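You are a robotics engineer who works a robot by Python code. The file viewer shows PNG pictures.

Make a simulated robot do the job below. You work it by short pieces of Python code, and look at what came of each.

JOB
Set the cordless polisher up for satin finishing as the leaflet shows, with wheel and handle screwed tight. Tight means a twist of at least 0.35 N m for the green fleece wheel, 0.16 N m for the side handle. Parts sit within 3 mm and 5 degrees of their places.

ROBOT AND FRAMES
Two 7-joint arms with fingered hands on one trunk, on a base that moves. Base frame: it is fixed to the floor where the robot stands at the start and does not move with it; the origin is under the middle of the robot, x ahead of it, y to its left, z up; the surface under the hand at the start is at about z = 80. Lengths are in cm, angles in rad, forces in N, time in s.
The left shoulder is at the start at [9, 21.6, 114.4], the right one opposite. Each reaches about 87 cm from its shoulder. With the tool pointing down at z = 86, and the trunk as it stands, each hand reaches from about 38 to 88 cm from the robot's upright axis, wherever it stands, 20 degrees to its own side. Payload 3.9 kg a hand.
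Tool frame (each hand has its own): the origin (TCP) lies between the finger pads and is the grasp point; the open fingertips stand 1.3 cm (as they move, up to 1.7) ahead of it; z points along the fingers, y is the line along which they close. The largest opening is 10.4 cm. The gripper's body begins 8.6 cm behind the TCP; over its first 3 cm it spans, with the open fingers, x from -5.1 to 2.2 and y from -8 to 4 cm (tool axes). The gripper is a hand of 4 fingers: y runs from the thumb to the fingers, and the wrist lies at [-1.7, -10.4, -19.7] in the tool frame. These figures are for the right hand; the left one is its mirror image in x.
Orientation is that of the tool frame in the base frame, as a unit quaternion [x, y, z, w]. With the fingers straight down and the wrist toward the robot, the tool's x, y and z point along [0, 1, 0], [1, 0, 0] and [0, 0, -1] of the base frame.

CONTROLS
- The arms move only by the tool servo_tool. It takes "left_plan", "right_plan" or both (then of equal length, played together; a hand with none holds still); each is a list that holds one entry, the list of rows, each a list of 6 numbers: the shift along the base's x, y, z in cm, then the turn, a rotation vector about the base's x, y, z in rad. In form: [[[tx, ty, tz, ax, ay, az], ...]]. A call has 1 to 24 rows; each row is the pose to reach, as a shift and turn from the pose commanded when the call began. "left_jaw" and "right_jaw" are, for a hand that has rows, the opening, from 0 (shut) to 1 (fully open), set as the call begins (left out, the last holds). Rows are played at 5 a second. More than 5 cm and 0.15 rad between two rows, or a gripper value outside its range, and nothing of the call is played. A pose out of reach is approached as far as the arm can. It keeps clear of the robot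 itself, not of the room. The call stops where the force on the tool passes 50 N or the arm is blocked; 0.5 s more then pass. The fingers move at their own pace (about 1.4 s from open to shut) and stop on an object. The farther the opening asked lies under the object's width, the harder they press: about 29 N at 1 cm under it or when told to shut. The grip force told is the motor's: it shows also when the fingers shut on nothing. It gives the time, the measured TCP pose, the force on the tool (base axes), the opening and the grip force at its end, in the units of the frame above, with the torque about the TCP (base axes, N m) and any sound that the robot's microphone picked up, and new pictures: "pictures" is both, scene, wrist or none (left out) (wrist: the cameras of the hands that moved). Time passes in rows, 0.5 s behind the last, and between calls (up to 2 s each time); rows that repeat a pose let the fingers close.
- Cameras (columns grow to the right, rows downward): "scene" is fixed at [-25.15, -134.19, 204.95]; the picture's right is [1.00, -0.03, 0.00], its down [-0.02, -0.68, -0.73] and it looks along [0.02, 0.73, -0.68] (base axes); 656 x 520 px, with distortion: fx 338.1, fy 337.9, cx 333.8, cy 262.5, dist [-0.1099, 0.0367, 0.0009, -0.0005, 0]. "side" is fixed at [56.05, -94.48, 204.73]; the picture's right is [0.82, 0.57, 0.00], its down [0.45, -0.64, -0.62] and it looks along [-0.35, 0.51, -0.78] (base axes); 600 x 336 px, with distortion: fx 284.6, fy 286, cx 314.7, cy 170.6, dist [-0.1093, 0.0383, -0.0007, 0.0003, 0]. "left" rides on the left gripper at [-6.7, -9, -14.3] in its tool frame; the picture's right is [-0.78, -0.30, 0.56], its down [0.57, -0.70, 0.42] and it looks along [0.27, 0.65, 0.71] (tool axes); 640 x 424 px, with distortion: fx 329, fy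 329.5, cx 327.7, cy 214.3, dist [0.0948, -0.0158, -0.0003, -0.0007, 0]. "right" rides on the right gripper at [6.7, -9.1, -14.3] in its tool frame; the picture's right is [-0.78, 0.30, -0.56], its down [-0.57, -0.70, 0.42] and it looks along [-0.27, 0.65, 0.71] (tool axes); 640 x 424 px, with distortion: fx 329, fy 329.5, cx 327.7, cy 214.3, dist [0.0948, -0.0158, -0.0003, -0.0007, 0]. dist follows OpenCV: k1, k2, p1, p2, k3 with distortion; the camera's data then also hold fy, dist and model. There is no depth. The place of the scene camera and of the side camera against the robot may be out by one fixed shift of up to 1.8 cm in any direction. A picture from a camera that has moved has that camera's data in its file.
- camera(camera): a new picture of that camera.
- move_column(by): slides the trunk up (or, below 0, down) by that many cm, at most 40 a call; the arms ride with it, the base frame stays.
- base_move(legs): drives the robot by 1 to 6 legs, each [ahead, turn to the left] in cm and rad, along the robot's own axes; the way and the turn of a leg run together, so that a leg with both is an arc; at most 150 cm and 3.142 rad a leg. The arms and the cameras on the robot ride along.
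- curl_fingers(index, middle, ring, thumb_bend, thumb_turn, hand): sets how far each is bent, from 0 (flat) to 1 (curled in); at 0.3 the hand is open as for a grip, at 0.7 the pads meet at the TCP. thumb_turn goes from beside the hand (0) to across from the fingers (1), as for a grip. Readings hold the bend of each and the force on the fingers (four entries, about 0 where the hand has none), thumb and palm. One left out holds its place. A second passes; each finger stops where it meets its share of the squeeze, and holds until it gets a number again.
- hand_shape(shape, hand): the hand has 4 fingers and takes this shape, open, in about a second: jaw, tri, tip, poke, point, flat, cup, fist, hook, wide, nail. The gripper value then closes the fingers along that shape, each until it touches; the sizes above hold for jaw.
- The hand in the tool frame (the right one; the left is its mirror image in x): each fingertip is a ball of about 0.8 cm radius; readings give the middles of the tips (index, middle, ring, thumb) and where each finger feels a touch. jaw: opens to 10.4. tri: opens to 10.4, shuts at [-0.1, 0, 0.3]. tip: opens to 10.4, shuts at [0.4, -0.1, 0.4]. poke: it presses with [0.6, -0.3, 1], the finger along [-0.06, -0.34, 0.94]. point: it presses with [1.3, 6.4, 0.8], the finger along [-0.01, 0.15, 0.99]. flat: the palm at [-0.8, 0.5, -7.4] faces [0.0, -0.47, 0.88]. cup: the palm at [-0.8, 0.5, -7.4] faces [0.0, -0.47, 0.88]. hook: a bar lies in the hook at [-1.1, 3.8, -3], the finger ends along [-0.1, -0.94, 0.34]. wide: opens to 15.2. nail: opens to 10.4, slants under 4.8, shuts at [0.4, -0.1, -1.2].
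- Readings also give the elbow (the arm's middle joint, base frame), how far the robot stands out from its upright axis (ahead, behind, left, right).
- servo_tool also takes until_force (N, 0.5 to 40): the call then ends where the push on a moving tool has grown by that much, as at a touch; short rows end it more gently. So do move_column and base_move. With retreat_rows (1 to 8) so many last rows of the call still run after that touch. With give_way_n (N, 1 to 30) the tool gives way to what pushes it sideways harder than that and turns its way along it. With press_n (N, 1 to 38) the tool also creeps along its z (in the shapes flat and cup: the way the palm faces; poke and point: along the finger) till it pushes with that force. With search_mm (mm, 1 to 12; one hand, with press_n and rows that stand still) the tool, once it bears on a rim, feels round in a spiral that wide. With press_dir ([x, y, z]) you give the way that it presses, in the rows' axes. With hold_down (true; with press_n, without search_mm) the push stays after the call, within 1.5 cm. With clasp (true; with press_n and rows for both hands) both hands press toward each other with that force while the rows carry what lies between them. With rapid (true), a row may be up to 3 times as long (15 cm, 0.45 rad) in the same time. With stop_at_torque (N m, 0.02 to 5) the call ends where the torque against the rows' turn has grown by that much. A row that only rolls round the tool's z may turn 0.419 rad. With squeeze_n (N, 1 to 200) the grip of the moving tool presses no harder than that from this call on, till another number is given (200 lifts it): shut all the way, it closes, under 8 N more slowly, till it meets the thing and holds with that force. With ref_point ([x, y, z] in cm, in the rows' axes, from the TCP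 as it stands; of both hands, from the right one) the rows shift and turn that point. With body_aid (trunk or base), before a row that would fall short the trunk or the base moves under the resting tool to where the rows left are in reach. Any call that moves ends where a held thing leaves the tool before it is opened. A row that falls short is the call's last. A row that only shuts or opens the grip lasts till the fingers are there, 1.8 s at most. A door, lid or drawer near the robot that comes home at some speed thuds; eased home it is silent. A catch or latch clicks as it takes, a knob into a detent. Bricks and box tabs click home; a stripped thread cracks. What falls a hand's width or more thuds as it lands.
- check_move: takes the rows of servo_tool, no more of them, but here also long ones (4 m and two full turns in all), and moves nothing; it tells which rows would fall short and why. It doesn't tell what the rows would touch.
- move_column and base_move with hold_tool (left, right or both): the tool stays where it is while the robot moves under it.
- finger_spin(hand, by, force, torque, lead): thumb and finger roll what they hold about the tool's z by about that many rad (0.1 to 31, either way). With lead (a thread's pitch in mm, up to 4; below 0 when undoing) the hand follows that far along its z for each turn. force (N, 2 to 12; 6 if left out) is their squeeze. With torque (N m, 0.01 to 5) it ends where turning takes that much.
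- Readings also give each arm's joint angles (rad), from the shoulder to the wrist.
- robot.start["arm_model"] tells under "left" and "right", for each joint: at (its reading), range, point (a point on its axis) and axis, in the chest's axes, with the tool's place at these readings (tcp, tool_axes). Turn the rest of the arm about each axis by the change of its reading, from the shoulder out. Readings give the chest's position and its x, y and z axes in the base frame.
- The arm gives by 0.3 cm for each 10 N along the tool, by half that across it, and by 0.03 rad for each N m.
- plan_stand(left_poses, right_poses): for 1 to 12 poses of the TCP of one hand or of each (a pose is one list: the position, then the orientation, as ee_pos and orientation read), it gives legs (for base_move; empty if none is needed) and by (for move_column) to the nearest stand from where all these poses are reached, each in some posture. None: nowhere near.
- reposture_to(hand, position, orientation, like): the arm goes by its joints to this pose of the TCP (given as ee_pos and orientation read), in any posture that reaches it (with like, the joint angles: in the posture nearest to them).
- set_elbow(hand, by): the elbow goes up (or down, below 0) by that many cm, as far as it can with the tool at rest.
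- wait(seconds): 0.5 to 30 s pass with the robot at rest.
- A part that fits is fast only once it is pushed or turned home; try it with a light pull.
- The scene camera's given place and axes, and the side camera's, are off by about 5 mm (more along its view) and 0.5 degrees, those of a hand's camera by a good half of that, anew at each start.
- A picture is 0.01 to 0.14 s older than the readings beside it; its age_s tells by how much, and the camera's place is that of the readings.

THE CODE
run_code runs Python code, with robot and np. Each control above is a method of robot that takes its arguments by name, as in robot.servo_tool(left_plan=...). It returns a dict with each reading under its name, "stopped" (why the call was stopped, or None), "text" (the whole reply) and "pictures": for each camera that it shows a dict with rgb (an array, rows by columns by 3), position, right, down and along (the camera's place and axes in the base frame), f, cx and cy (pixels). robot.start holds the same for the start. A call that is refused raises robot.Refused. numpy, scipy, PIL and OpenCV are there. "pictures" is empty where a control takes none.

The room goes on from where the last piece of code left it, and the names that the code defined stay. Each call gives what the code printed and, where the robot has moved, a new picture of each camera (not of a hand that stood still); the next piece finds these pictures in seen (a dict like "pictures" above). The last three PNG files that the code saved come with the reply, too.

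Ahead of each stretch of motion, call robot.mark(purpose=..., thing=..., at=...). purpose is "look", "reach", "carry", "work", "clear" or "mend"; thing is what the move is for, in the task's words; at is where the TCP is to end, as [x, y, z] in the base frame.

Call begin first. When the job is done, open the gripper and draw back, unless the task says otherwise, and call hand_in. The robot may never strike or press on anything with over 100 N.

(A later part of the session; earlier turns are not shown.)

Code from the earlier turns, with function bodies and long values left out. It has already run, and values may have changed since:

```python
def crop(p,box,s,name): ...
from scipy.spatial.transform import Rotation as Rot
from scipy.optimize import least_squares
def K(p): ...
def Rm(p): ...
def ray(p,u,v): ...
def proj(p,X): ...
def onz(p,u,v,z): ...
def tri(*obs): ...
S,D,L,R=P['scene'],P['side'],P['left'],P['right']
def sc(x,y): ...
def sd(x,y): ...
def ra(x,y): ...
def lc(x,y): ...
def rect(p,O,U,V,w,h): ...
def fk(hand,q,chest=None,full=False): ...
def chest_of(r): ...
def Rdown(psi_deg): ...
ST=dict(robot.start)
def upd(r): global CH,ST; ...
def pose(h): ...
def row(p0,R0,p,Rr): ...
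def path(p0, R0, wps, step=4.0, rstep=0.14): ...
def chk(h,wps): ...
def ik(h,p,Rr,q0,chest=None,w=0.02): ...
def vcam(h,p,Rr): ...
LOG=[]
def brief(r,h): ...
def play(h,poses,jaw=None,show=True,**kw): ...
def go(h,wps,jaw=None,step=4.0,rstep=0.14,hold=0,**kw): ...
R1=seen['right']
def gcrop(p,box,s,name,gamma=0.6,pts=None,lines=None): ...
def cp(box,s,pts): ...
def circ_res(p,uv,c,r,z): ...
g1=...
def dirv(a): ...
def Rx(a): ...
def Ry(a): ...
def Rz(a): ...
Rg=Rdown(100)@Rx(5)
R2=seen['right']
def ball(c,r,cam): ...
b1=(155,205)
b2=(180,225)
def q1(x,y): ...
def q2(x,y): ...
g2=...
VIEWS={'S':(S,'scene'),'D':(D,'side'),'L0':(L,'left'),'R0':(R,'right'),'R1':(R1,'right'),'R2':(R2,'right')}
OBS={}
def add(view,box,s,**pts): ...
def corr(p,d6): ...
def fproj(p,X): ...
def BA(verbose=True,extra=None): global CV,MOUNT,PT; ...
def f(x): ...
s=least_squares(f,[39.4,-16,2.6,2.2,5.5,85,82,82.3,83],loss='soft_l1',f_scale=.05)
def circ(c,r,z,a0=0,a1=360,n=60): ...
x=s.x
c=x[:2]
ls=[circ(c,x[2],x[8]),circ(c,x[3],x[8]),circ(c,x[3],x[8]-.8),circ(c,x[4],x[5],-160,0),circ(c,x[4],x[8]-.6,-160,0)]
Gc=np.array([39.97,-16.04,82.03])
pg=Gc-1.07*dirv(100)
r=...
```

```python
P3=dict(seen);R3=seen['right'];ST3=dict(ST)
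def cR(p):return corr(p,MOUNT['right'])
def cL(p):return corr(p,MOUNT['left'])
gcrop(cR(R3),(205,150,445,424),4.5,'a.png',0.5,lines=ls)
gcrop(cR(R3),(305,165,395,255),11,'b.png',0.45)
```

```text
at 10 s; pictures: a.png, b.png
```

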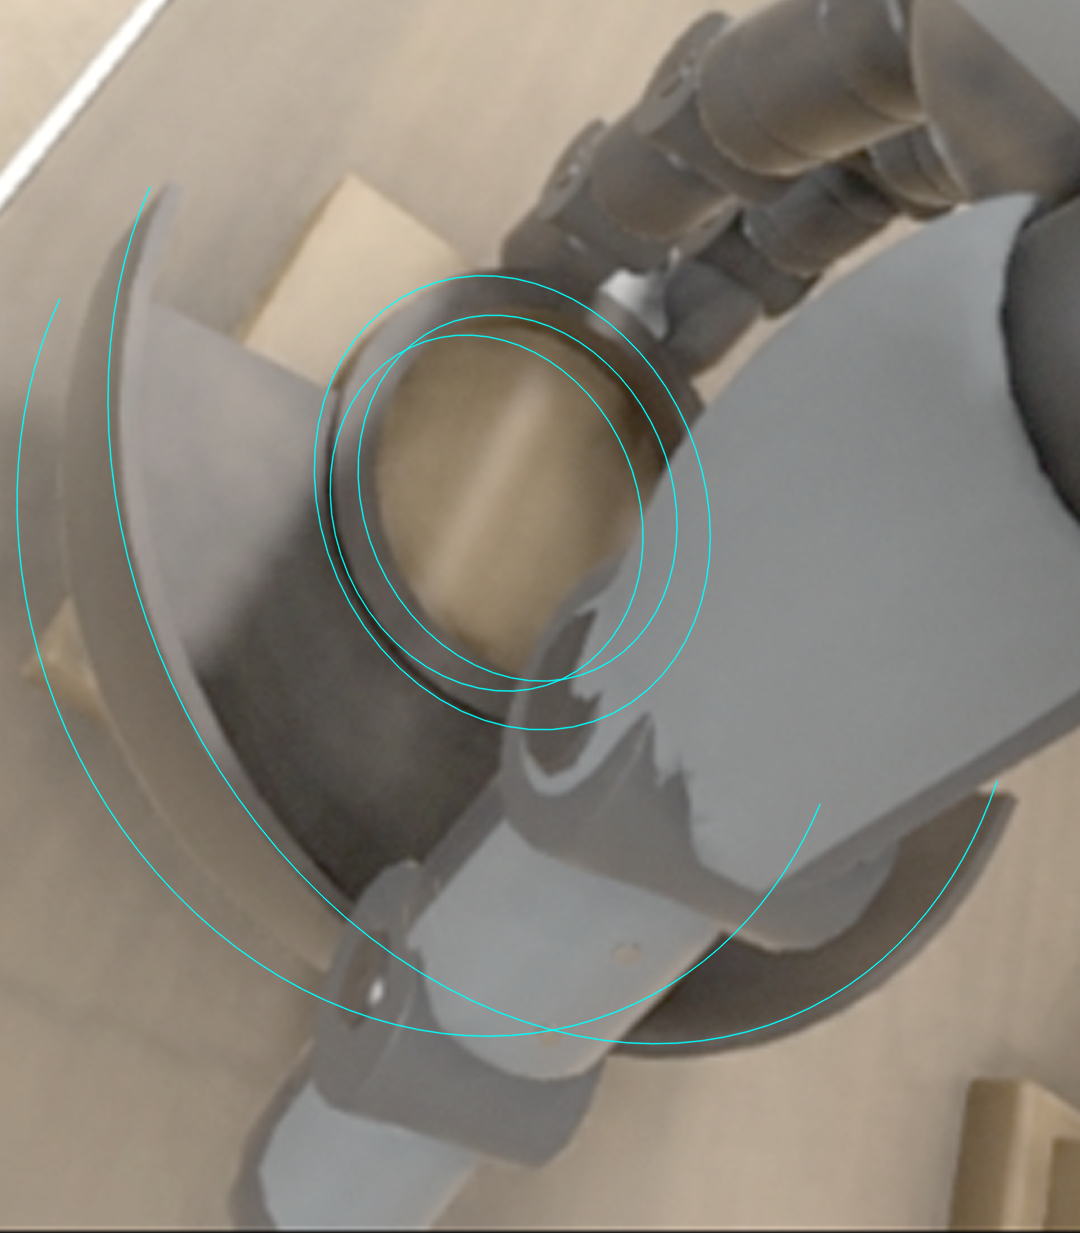

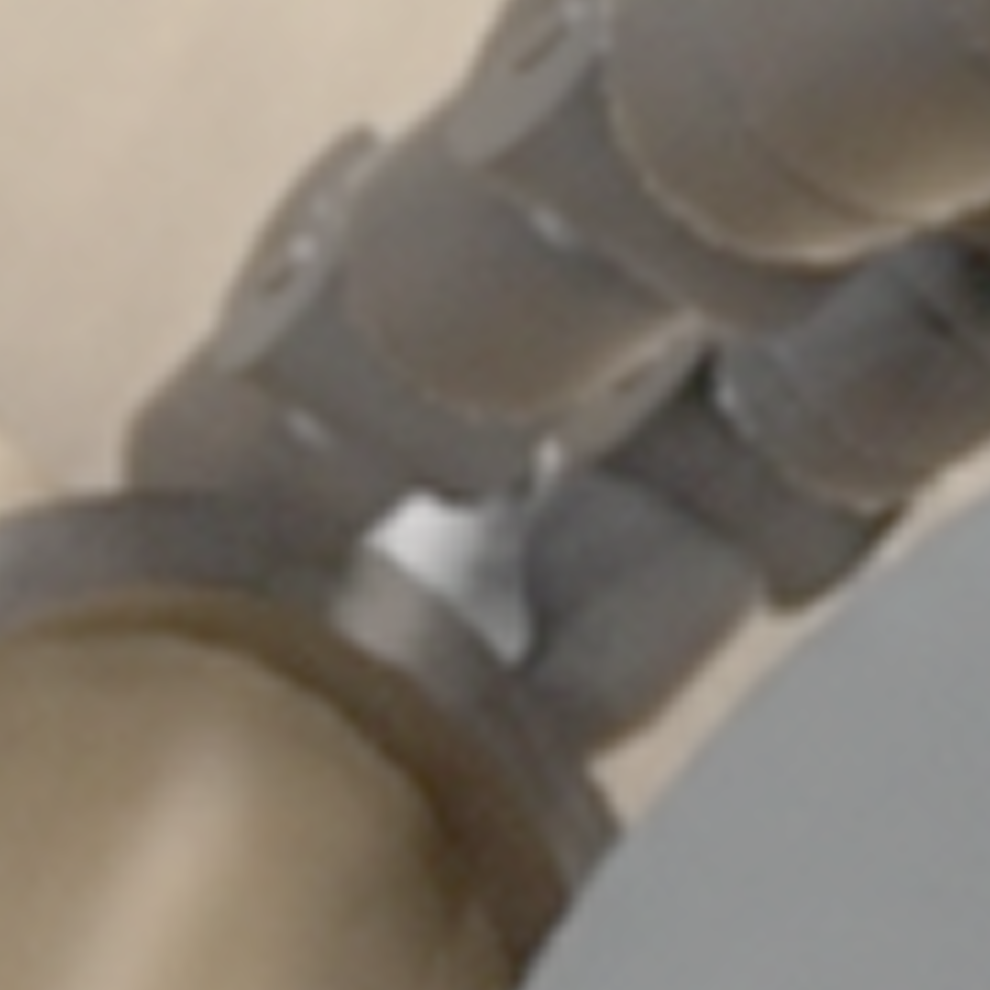

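```python
robot.mark(purpose='carry',thing='guard',at=[59.8,-36.5,91.5])
r=go('right',[(pg+[0,0,2.0],Rg)],step=0.7)
print(r['right_fingertips'],r['right_bend'])
```

```text
{'clock': 10.9, 'stopped': 'stopped in row 3 (right hand): the held thing left the tool; the commanded pose is now the measured one', 'ee_pos': [40.3, -17.18, 84.48], 'force': [-0.3, 0.0, 0.6], 'wrist_torque': [0.01, 0.01, 0.0], 'opening': 7.88, 'grasp_force': 0.2, 'finger forces': [0.0, 0.1, 0.0, 0.0, 0.0, 0.0], 'joint angles': [0.243, 1.016, -0.298, 2.306, 1.557, -1.513, -0.805], 'elbow': [15.8, -46.11, 97.27]}
  yaw 99.9 z [0.02, -0.087, -0.996]
[[1.07, 4.72, 0.34], [-1.12, 4.69, 0.4], [-3.36, 4.7, 0.02], [0.03, -4.81, 0.28]] [0.39, 0.39, 0.4, 0.4, 0.99]
at 11 s; pictures: scene, right, side
```

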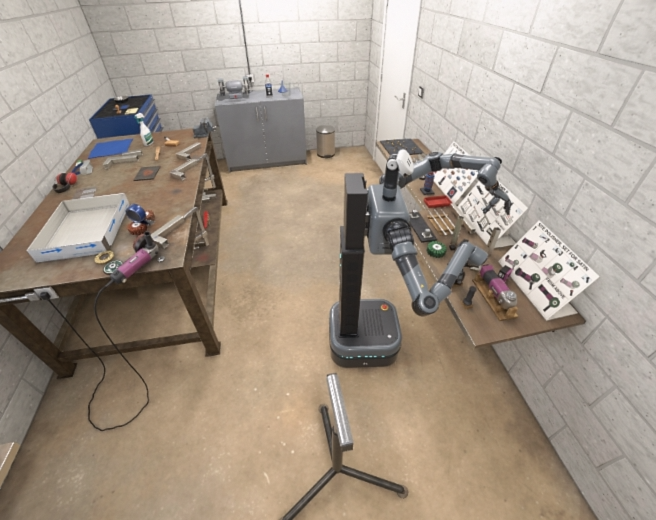

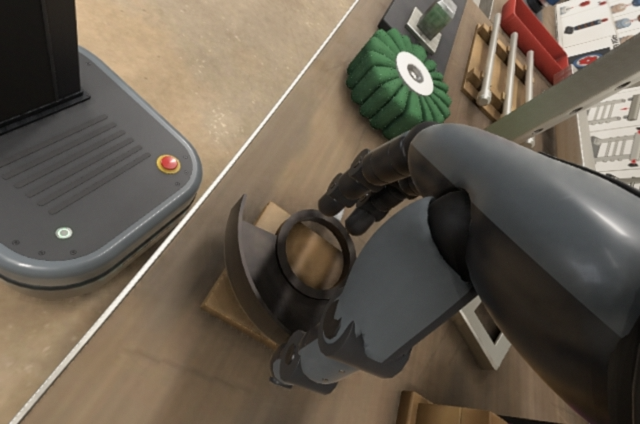

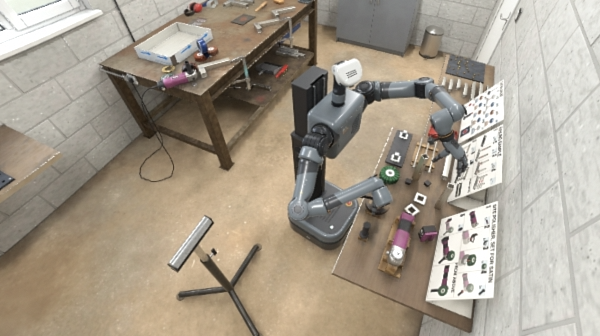

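```python
P4=dict(seen);R4=seen['right'];ST4=dict(ST)
def toolcam(h='right'):
    c=vcam(h,np.zeros(3),np.eye(3));return corr(c,MOUNT[h])
TC=toolcam()
def slants(st,i,sgn):
    t=np.array(st['right_fingertips'][i]);return [np.array([t,t+2.5*np.array([0,-sgn*np.sin(a),-np.cos(a)])]) for a in np.radians([-20,0,20])]+[ball(t,.8,TC)]
for nm,p,st in(('a',R1,LOG[0]),('b',R4,ST4)):
    c=dict(TC);c['rgb']=p['rgb']
    gcrop(c,(235,140,435,424),4.5,nm+'.png',0.5,lines=slants(st,0,1)+slants(st,3,-1))
gcrop(cR(R4),(195,180,445,410),5,'c.png',0.5)
```

```text
at 11 s; pictures: a.png, b.png, c.png
```

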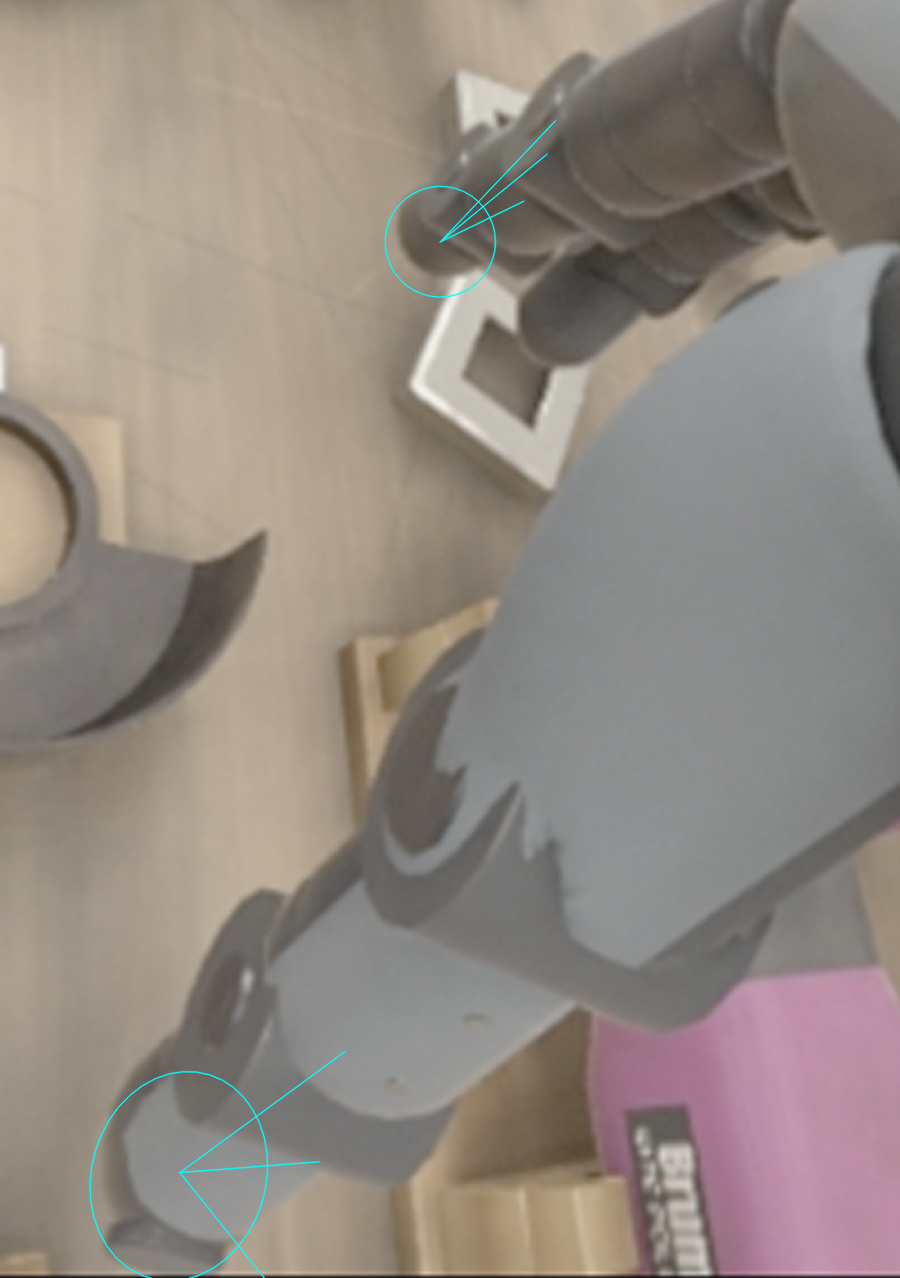

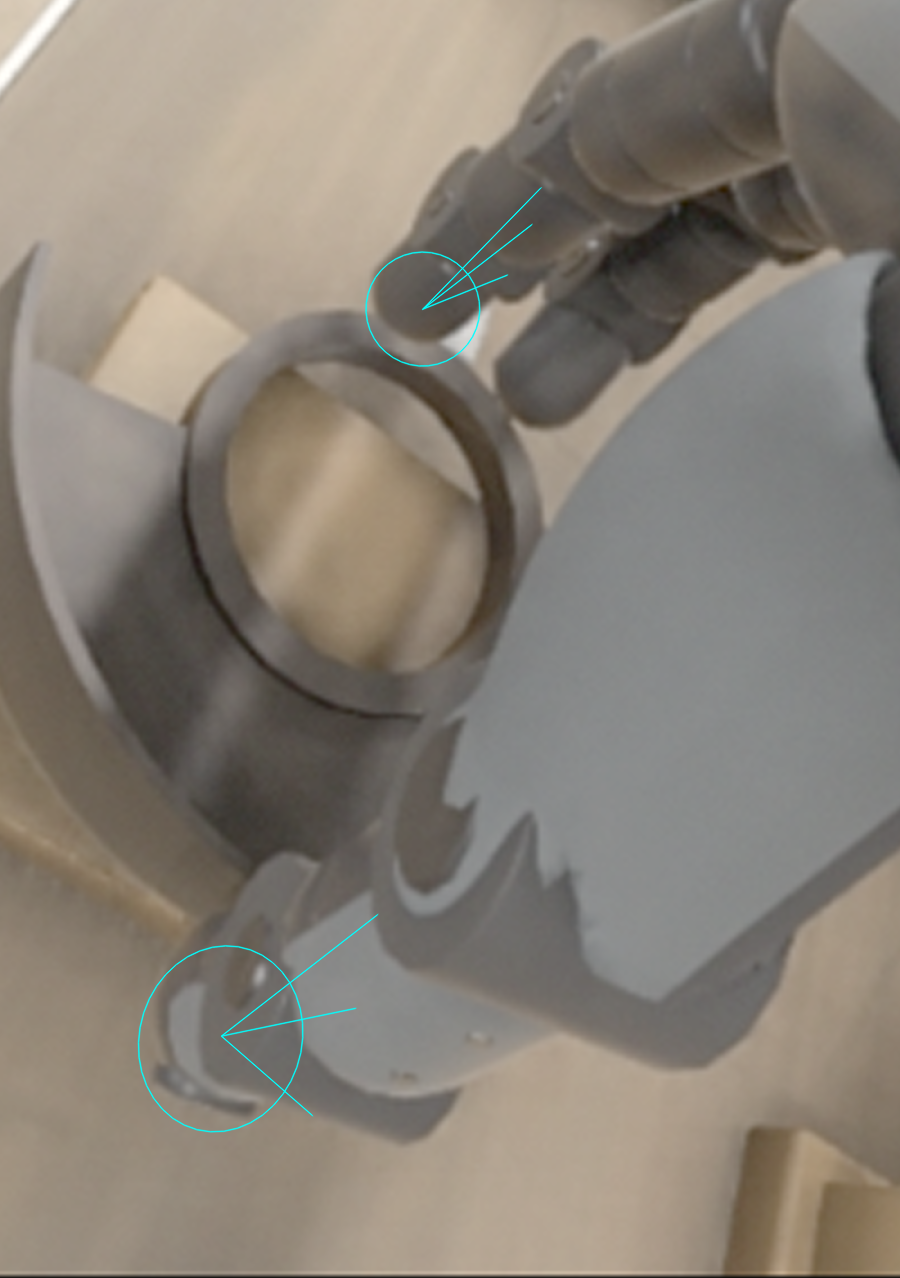

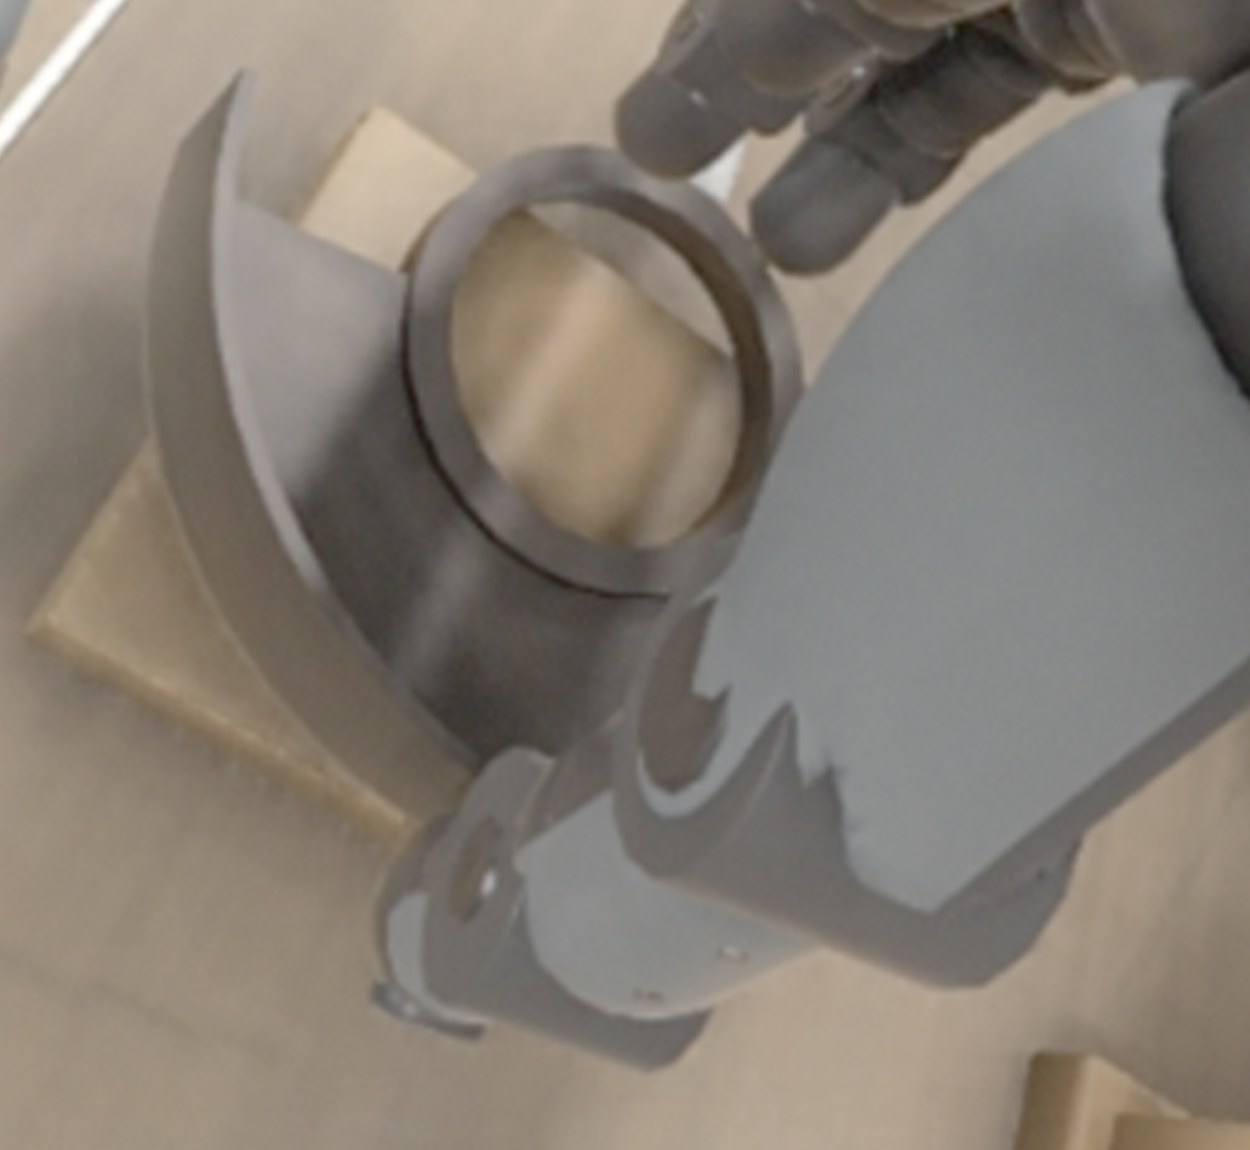

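```python
b4=(195,180);c4=cR(R4)
g4=dict(ro=cp(b4,5,[(410,340),(580,145),(800,385),(630,592),(470,510),(470,185)]),
 ri=cp(b4,5,[(453,330),(590,187),(770,400),(630,548),(500,480),(700,235)]),
 wt=cp(b4,5,[(238,70),(210,230),(240,450),(310,590),(400,695)]))
def f(x):
    c=x[:2];return np.r_[circ_res(c4,g4['ro'],c,2.95,x[2]),circ_res(c4,g4['ri'],c,2.39,x[2]),circ_res(c4,g4['wt'],c,x[4],x[3])]
s=least_squares(f,[39.4,-15,82,84.6,6.1]);print(s.x,s.fun)
c=s.x[:2]
d=onz(c4,*cp(b4,5,(246,68)),s.x[3])[:2]-c;print('horn',np.degrees(np.arctan2(d[1],d[0])))
a=onz(c4,*cp(b4,5,(240,203)),81.7);b_=onz(c4,*cp(b4,5,(400,272)),81.7);print('edge',np.degrees(np.arctan2(*(a-b_)[1::-1])))
a=onz(CV['R2'],*cp(b2,7,(190,260)),81.7);b_=onz(CV['R2'],*cp(b2,7,(412,352)),81.7);print('edge before',np.degrees(np.arctan2(*(a-b_)[1::-1])))
d=onz(CV['R2'],*cp(b2,7,(197,150)),84.6)[:2]-Gc[:2];print('horn before',np.degrees(np.arctan2(d[1],d[0])))
print(tri((c4,*cp(b4,5,(374,107))),(CV['R1'],*OBS['blk1','R1']),(CV['R2'],*OBS['blk1','R2']),(cR(R3),*cp((205,150),4.5,(352,173)))))
# polisher axis from the cradle plate
for z in(81.0,):
    a=onz(CV['R0'],*OBS['bFN','R0'],z);b_=onz(CV['R0'],*OBS['bRN','R0'],z);print(a,b_,np.degrees(np.arctan2(*(b_-a)[1::-1])))
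fl=cp((200,150),12,[(508,380),(540,290),(650,247),(780,290),(876,460),(850,555),(750,598),(620,560),(540,480)])
for z in(91.4,91.8,92.2):
    s2=least_squares(lambda x:circ_res(CV['R0'],fl,x[:2],x[2],z),[59.5,-37.5,2]);print(z,s2.x,np.abs(s2.fun).max())
print(PT['fl'],PT['boss'])
```

```text
[ 39.97 -14.57  81.97  84.88   6.27] [-0.03  0.03 -0.03 -0.01  0.03 -0.   -0.04 -0.02  0.02  0.02  0.04  0.01  0.    0.01  0.06  0.01 -0.09]
horn -156.7107625750196
edge -158.15363204823123
edge before -161.21950307853876
horn before -160.4270471328714
(array([ 35.54, -13.73,  81.12]), [0.07, 0.01, 0.02, 0.07])
[ 55.7  -43.22  81.  ] [ 50.89 -16.61  81.  ] 100.25127159054551
91.4 [ 60.16 -37.54   2.13] 0.058409473003082635
91.8 [ 59.83 -37.52   2.1 ] 0.057722835848116105
92.2 [ 59.51 -37.49   2.08] 0.05703619444512631
[ 59.64 -37.46  91.8 ] [ 55.51 -37.4   87.39]
at 11 s; pictures: none, as the robot has not moved
```

```python
Gc=np.array([39.97,-14.57,82.0]);Rg=Rdown(103.2)
pg=Gc-6.03*dirv(103.2);pg[2]=83.62
robot.mark(purpose='mend',thing='guard',at=pg.round(1).tolist())
r=upd(robot.hand_shape(shape='tri',hand='right'));print(r['right_fingertips'],r['right_opening'])
r=go('right',[(pg+[0,0,.5],Rg),(pg,Rg)],jaw=0.6,step=2)
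print(r['right_fingertips'])
r=play('right',[(pg,Rg)],jaw=0.0,squeeze_n=28)
print(r['right_fingertips'])
```

```text
[[1.18, 5.44, 0.47], [-1.07, 6.02, 0.46], [-2.88, -0.58, -5.03], [-0.02, -5.9, 0.09]] 9.5
{'clock': 13.1, 'stopped': None, 'ee_pos': [41.35, -20.46, 83.64], 'force': [-0.2, 0.1, 0.5], 'wrist_torque': [0.0, 0.02, 0.0], 'opening': 6.2, 'grasp_force': 0.1, 'finger forces': [0.1, 0.1, 0.1, 0.0, 0.0, 0.0], 'joint angles': [0.194, 1.025, -0.209, 2.182, 1.691, -1.541, -1.012], 'elbow': [14.45, -46.67, 97.58]}
  yaw 103.1 z [-0.0, 0.004, -1.0]
[[0.93, 3.93, 0.36], [-1.14, 3.96, 0.43], [-2.95, -0.67, -5.39], [-0.03, -3.92, 0.28]]
{'clock': 16.2, 'stopped': None, 'ee_pos': [41.32, -20.46, 83.65], 'force': [-0.7, -0.5, 2.3], 'wrist_torque': [0.08, 0.03, 0.0], 'opening': 0.01, 'grasp_force': 27.5, 'finger forces': [15.0, 11.9, 0.1, 0.0, 26.6, 0.1], 'joint angles': [0.194, 1.025, -0.209, 2.182, 1.693, -1.541, -1.012], 'elbow': [14.45, -46.67, 97.58]}
  yaw 103.2 z [-0.0, 0.004, -1.0]
  | left_mean force: [-0.25, 0.11, -0.07]
  | right_mean force: [-0.13, -0.2, 0.41]
  | right_touch: [[0.73, -0.1, 0.44], [-1.17, -0.12, 0.44], -, [-0.04, -0.54, 0.19]]
[[0.76, 0.24, 0.49], [-1.11, 0.38, 0.34], [-2.97, -0.76, -6.04], [0.04, -1.09, 0.16]]
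at 16 s; pictures: scene, right, side
```

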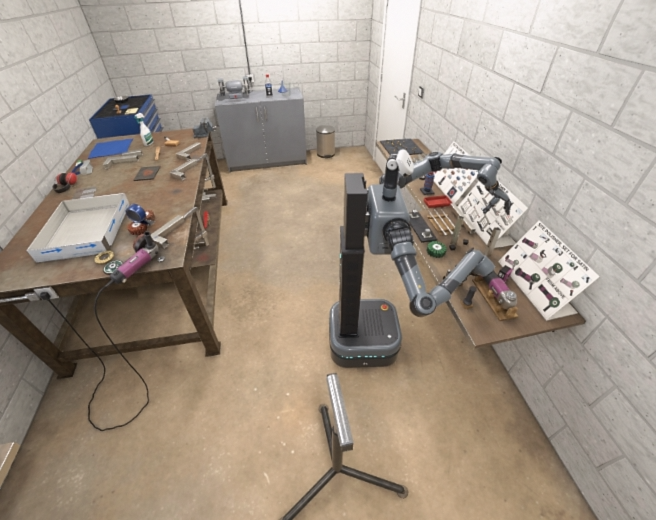

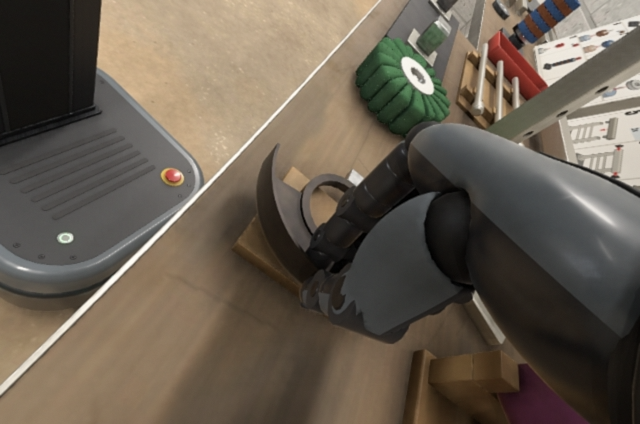

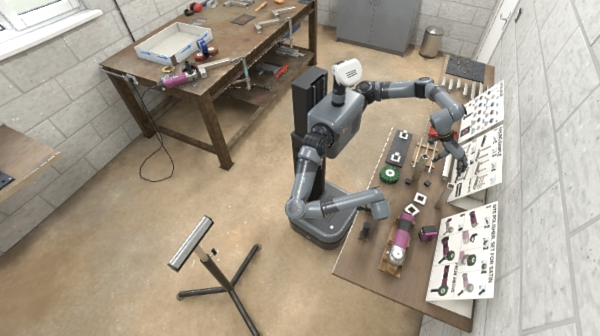

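```python
P5=dict(seen);R5=seen['right'];ST5=dict(ST)
robot.mark(purpose='carry',thing='guard',at=[58.7,-31.6,93.0])
r=go('right',[(pg+[0,0,1],Rg),(pg+[0,0,3],Rg),(pg+[0.5,0,7],Rg),(np.array([44,-22,98.]),Rdown(85))],step=3)
print(r['right_fingertips'],r['right_touch'])
```

```text
{'clock': 18.1, 'stopped': None, 'ee_pos': [44.05, -22.03, 97.99], 'force': [0.4, 0.3, -1.5], 'wrist_torque': [-0.09, 0.01, 0.0], 'opening': 0.01, 'grasp_force': 28.1, 'finger forces': [15.5, 11.4, 0.0, 0.0, 26.2, 0.0], 'joint angles': [0.346, 1.138, 0.044, 2.217, 1.868, -1.592, -0.586], 'elbow': [17.16, -48.22, 102.18]}
  yaw 85.1 z [-0.0, -0.002, -1.0]
  | right_touch: [[0.81, -0.03, 0.41], [-1.21, 0.05, 0.33], -, [-0.03, -0.5, 0.32]]
[[0.73, 0.37, 0.45], [-1.09, 0.55, 0.38], [-3.03, -0.4, -6.39], [-0.05, -0.94, 0.17]] [[0.81, -0.03, 0.41], [-1.21, 0.05, 0.33], None, [-0.03, -0.5, 0.32]]
at 18 s; pictures: scene, right, side
```

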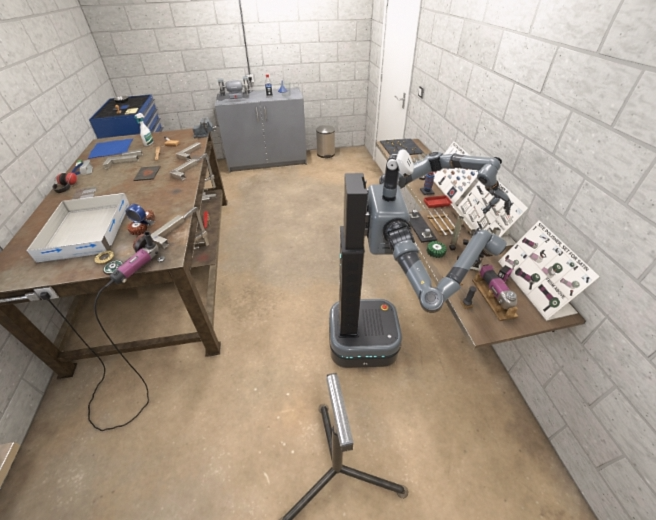

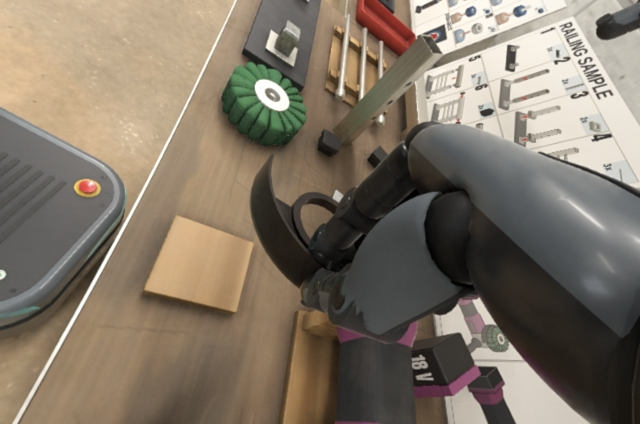

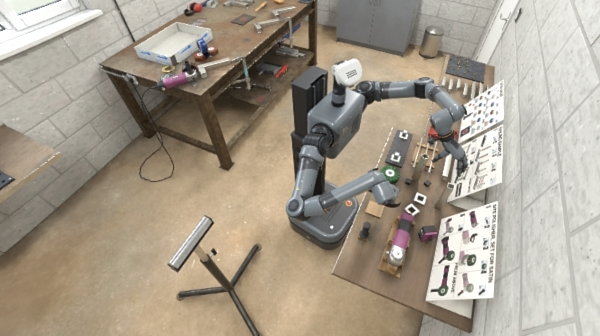

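```python
P6=dict(seen);R6=seen['right'];ST6=dict(ST)
gcrop(R5,(240,135,375,295),7,'a.png',0.5)
gcrop(R6,(240,135,375,295),7,'b.png',0.5)
gcrop(R6,(270,295,520,424),5,'c.png',0.6)
```

```text
at 18 s; pictures: a.png, b.png, c.png
```

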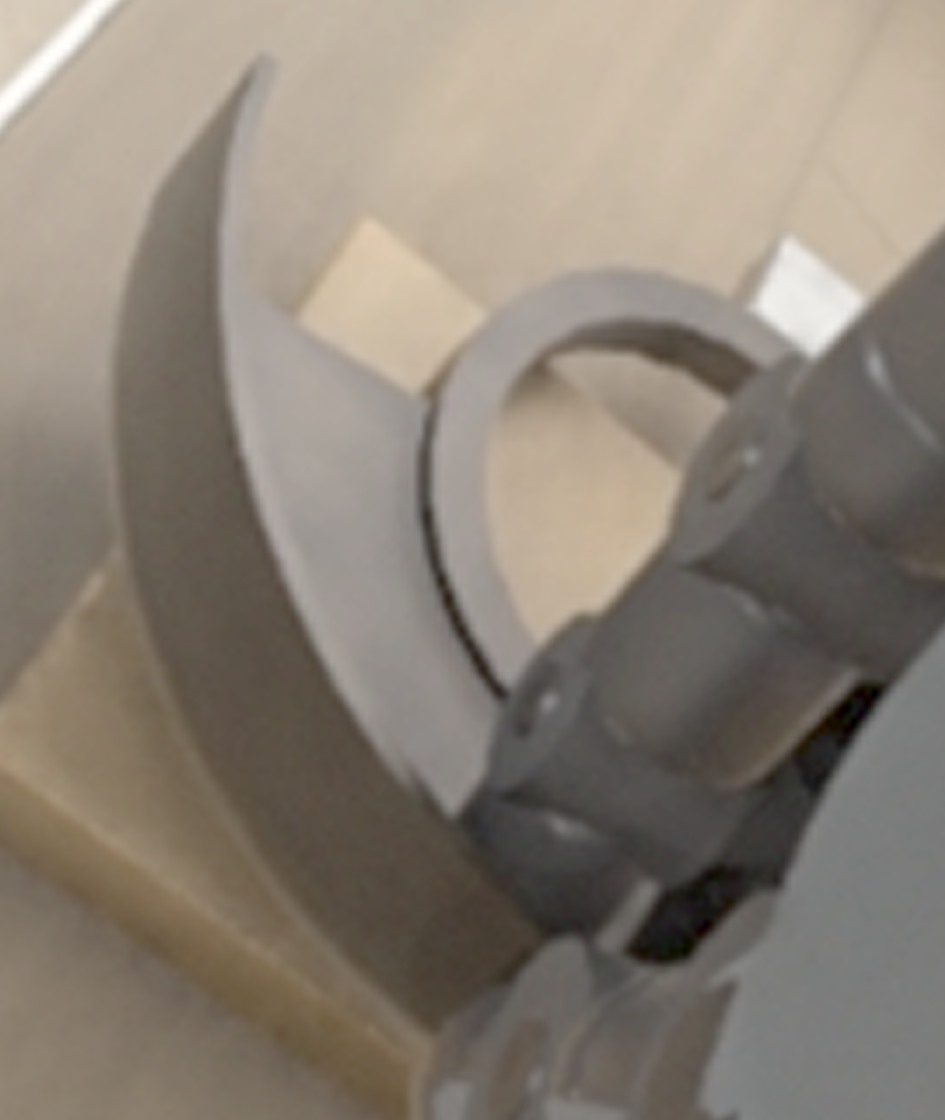

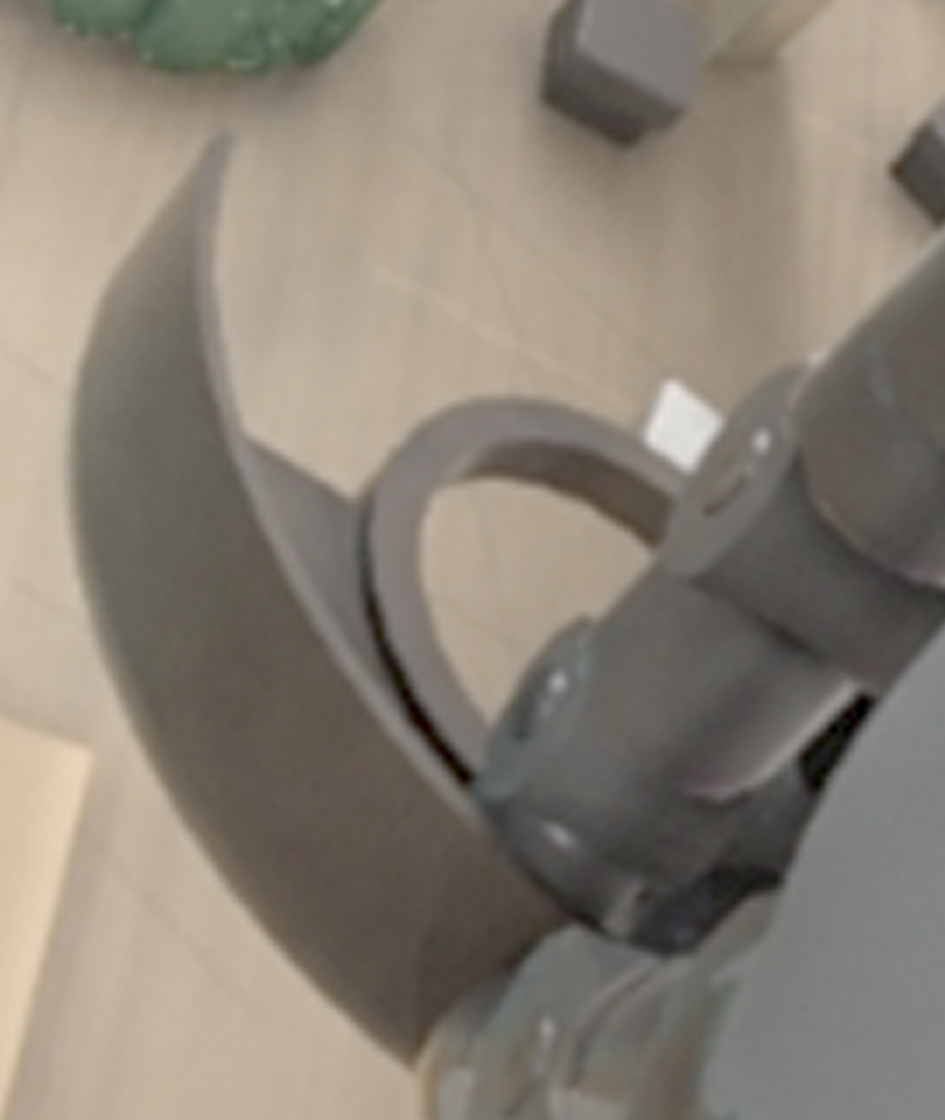

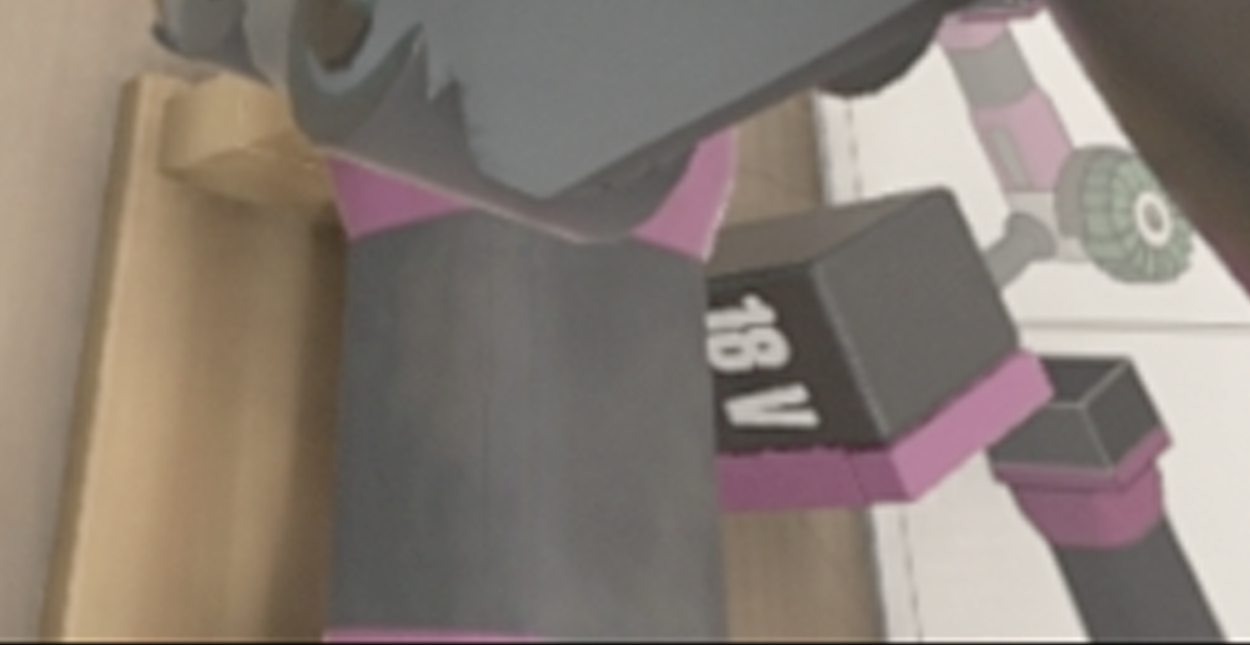

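```python
b5=(240,135)
g5=dict(ro=cp(b5,7,[(430,480),(470,340),(610,268),(740,305),(450,600),(505,690)]),
 ri=cp(b5,7,[(485,470),(520,375),(640,317),(750,360),(505,590)]),
 rib=cp(b5,7,[(600,346),(670,365),(720,397)]),
 wt=cp(b5,7,[(257,58),(217,260),(245,470),(320,660),(420,800)]),
 wb=cp(b5,7,[(155,190),(113,400),(135,600),(200,790),(300,920),(420,1030)]),
 pts=dict(horn=cp(b5,7,(257,58)),hb=cp(b5,7,(157,187)),t1=cp(b5,7,(790,235)),t4=cp(b5,7,(748,305))))
g6=dict(ro=cp(b5,7,[(368,560),(400,455),(510,397),(640,440),(400,670),(470,775)]),
 ri=cp(b5,7,[(418,550),(445,480),(530,438),(660,490),(445,660)]),
 rib=cp(b5,7,[(490,475),(570,493),(645,540)]),
 wt=cp(b5,7,[(220,132),(196,280),(225,460),(310,630),(420,770),(530,890)]),
 wb=cp(b5,7,[(108,285),(70,460),(100,650),(185,840),(300,975),(410,1068)]),
 pts=dict(horn=cp(b5,7,(220,132)),hb=cp(b5,7,(108,283)),t1=cp(b5,7,(672,380)),t4=cp(b5,7,(643,437))))
g1['pts']=dict(horn=cp(b1,9,(140,395)),hb=cp(b1,9,(95,460)),t1=cp(b1,9,(628,95)),t4=cp(b1,9,(628,190)),t2=cp(b1,9,(725,103)),hornR=cp(b1,9,(1255,475)))
g2['pts']=dict(horn=cp(b2,7,(190,152)),hb=cp(b2,7,(135,212)),t1=cp(b2,7,(805,113)),t4=cp(b2,7,(758,200)),t2=cp(b2,7,(882,167)))
g4['pts']=dict(horn=cp(b4,5,(238,70)),hb=cp(b4,5,(175,160)));g4['wb']=cp(b4,5,[(146,300),(160,480),(240,650),(340,770)])
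def gmodel(m):
    ro,ri,hr,rw,zt,zb,ang,tl=m
    a=np.radians(ang)
    return dict(ro=circ((0,0),ro,0,n=120),ri=circ((0,0),ri,0,n=120),rib=circ((0,0),ri,-hr,n=120),wt=circ((0,0),rw,zt,180,360,120),wb=circ((0,0),rw,zb,180,360,120)),dict(horn=[-rw*np.cos(a),-rw*np.sin(a),zt],hornR=[rw*np.cos(a),-rw*np.sin(a),zt],hb=[-rw*np.cos(a),-rw*np.sin(a),zb],t1=[-.6,tl,0],t2=[.6,tl,0],t4=[-.6,np.sqrt(ro*ro-.36),0])
def dcurve(uv,C):
    A=C[:-1];B=C[1:]-A;o=[]
    for q in uv:
        t=np.clip(((q-A)*B).sum(1)/((B*B).sum(1)+1e-12),0,1);d=q-A-t[:,None]*B;i=np.argmin((d*d).sum(1))
        o.append(np.linalg.norm(d[i])*np.sign(B[i,0]*d[i,1]-B[i,1]*d[i,0]))
    return np.array(o)
def gres(cam,g,m,t,Q):
    cs,ps=gmodel(m);o=[]
    for k in cs:
        if k in g:o.append(dcurve(g[k],fproj(cam,cs[k]@Q.T+t)))
    for k,uv in g['pts'].items():o.append(fproj(cam,Q@np.array(ps[k])+t)[0]-uv)
    return np.concatenate(o)
def f(x):
    m=x[:8];z=x[8]
    return np.r_[gres(CV['R1'],g1,m,np.r_[x[9:11],z],Rz(x[11])),gres(CV['R2'],g2,m,np.r_[x[9:11],z],Rz(x[11])),gres(c4,g4,m,np.r_[x[12:14],z],Rz(x[14])),gres(cR(R5),g5,m,np.r_[x[15:17],z],Rz(x[17])),(z-82)/.1]
s=least_squares(f,[2.95,2.39,.7,6.15,2.7,-.5,10,4.22,82,39.97,-16.04,10,39.97,-14.57,13,39.97,-14.57,13],loss='soft_l1',f_scale=.5);print(s.x,np.sqrt((s.fun**2).mean()))
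GM=s.x[:8]
def stpose(st,h='right'):return np.array(st[h+'_ee_pos']),Rot.from_quat(st[h+'_orientation']).as_matrix()
p5,Q5=stpose(ST5);t0=Q5.T@(np.r_[s.x[15:17],s.x[8]]-p5);Q0=Q5.T@Rz(s.x[17]);print('in tool before',t0)
wall=np.array([0,-6.05,1.2])
def fitguard(g,cam=None):
    def f(x):
        Q=Rot.from_rotvec(x[3:]).as_matrix()@Q0
        return np.r_[gres(cam or TC,g,GM,x[:3],Q),((x[:3]+Q@wall)-(t0+Q0@wall))/.2]
    s=least_squares(f,np.r_[t0,0,0,0],loss='soft_l1',f_scale=.5)
    Q=Rot.from_rotvec(s.x[3:]).as_matrix()@Q0
    print('t',s.x[:3],'rot',np.degrees(s.x[3:]),'rms',np.sqrt((s.fun**2).mean()),'wall shift',s.fun[-3:]*.2);return s.x[:3],Q
tg,Qg=fitguard(g6)
c=dict(TC);c['rgb']=R6['rgb'];gcrop(c,(240,135,375,295),6,'a.png',0.5,lines=[v@Qg.T+tg for v in gmodel(GM)[0].values()])
```

```text
[  2.96   2.39   0.25   6.12   2.27   0.11   8.85   4.22  82.06  39.98 -16.03  10.03  39.97 -14.58  12.82  39.98 -14.69   8.89] 1.1754962396820112
in tool before [-0.01  5.92  1.61]
t [-0.25  5.5   2.66] rot [10.36  0.15  0.61] rms 1.250813831529864 wall shift [-0.18 -0.1  -0.01]
at 18 s; pictures: a.png
```

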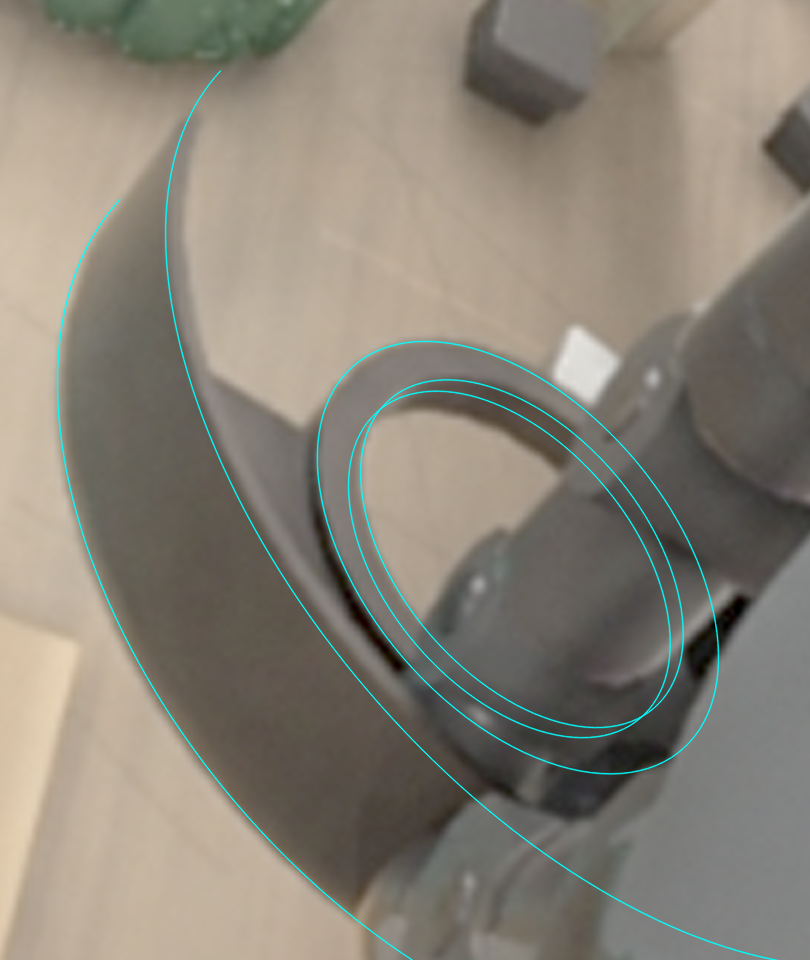

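```python
Qn=np.array([[-1,0,0],[0,1,0],[0,0,-1.]])  # level guard in tool axes
def rv(x):return Rot.from_rotvec(x).as_matrix()
def f(x):
    m=x[:8];z=x[8]
    Q5_=rv(x[18:21])@Qn;Q6_=rv(x[24:27])@Qn
    w=np.array([0,-m[3]+.1,1.2])
    return np.r_[gres(CV['R1'],g1,m,np.r_[x[9:11],z],Rz(x[11])),gres(CV['R2'],g2,m,np.r_[x[9:11],z],Rz(x[11])),gres(c4,g4,m,np.r_[x[12:14],z],Rz(x[14])),
       gres(TC,g5,m,x[15:18],Q5_),gres(TC,g6,m,x[21:24],Q6_),(z-82)/.1,((x[15:18]+Q5_@w)-(x[21:24]+Q6_@w)-[0,-.15,0])/.15]
s=least_squares(f,[2.95,2.39,.7,6.15,2.7,-.5,10,4.22,82,39.97,-16.04,10,39.97,-14.57,13,0,5.9,1.6,0,0,0,0,5.5,2.6,.2,0,0],loss='soft_l1',f_scale=.5);print(s.x[:15],np.sqrt((s.fun**2).mean()))
x=s.x;GM=x[:8];w=np.array([0,-GM[3]+.1,1.2])
for a in(15,21):print(x[a:a+3],np.degrees(x[a+3:a+6]),x[a:a+3]+rv(x[a+3:a+6])@Qn@w)
print(s.fun.round(1))
tg,Qg=x[21:24],rv(x[24:27])@Qn
c=dict(TC);c['rgb']=R6['rgb'];gcrop(c,(240,135,375,295),6,'a.png',0.5,lines=[v@Qg.T+tg for v in gmodel(GM)[0].values()])
gcrop(CV['R1'],(155,205,305,320),7,'b.png',lines=[v@Rz(x[11]).T+np.r_[x[9:11],x[8]] for v in gmodel(GM)[0].values()])
```

```text
[  2.96   2.39   0.68   6.17   2.6    0.34   9.76   4.21  82.    39.98 -16.02   9.98  39.96 -14.58  12.72] 0.5735641804721981
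[-0.11  6.01  1.36] [-4.15 -0.1   2.16] [ 0.12 -0.12  0.6 ]
[-0.29  5.59  2.75] [ 8.81 -1.01  3.68] [ 0.12 -0.21  0.64]
[-0.1 -0.  -0.1 -0.6  0.1 -0.1  0.2 -0.2  0.1  0.1  0.3  1.1 -0.2 -0.2  0.1  1.5  0.3  0.1 -0.1  0.2  0.2 -0.8  0.3 -0.3 -0.6 -0.  -0.7 -0.7  0.8  0.1 -0.1
  0.   0.2  0.2  0.5 -0.2 -0.  -0.1  0.2  0.1  0.   0.3 -0.2 -0.  -0.2 -0.4  0.2  0.3  0.1 -0.  -0.4  0.6  0.2  0.5 -0.7 -0.3 -0.5  0.2 -0.4  0.3  0.8 -0.4
 -0.2  0.9 -0.5 -0.1 -0.4  0.3  0.1  0.1 -0.7  0.1 -0.5 -0.5  0.3 -0.3 -0.6 -0.4  0.1  0.2  0.5 -0.   0.8  0.3  0.7 -0.4 -2.3 -0.9  0.3 -0.3  0.2  0.6  0.8
 -0.6 -0.9 -0.  -0.1  0.2  0.1  0.7  0.1 -0.1 -0.4  0.4 -0.1  0.1  0.5 -0.1 -0.6  0.3  0.1 -0.1 -0.1 -1.5 -0.1 -0.8 -0.2  1.7  0.4 -0.4  0.7 -0.9 -0.4  0.5
 -0.3 -0.4  0.   0.7  0.2 -1.1 -0.  -0.1  0.1  0.   0.2 -0.3  0.4  0.  -0.1  0.2  0.1  0.   0.  -0.1  0.7 -0.2 -1.7 -1.5 -0.6 -0.1  1.   2.3  1.2  0.4  0.2
 -0.4 -1.   0.8  0.1 -0.1  0.2  0.7 -0.   0.   1.6 -0.2]
at 18 s; pictures: a.png, b.png
```

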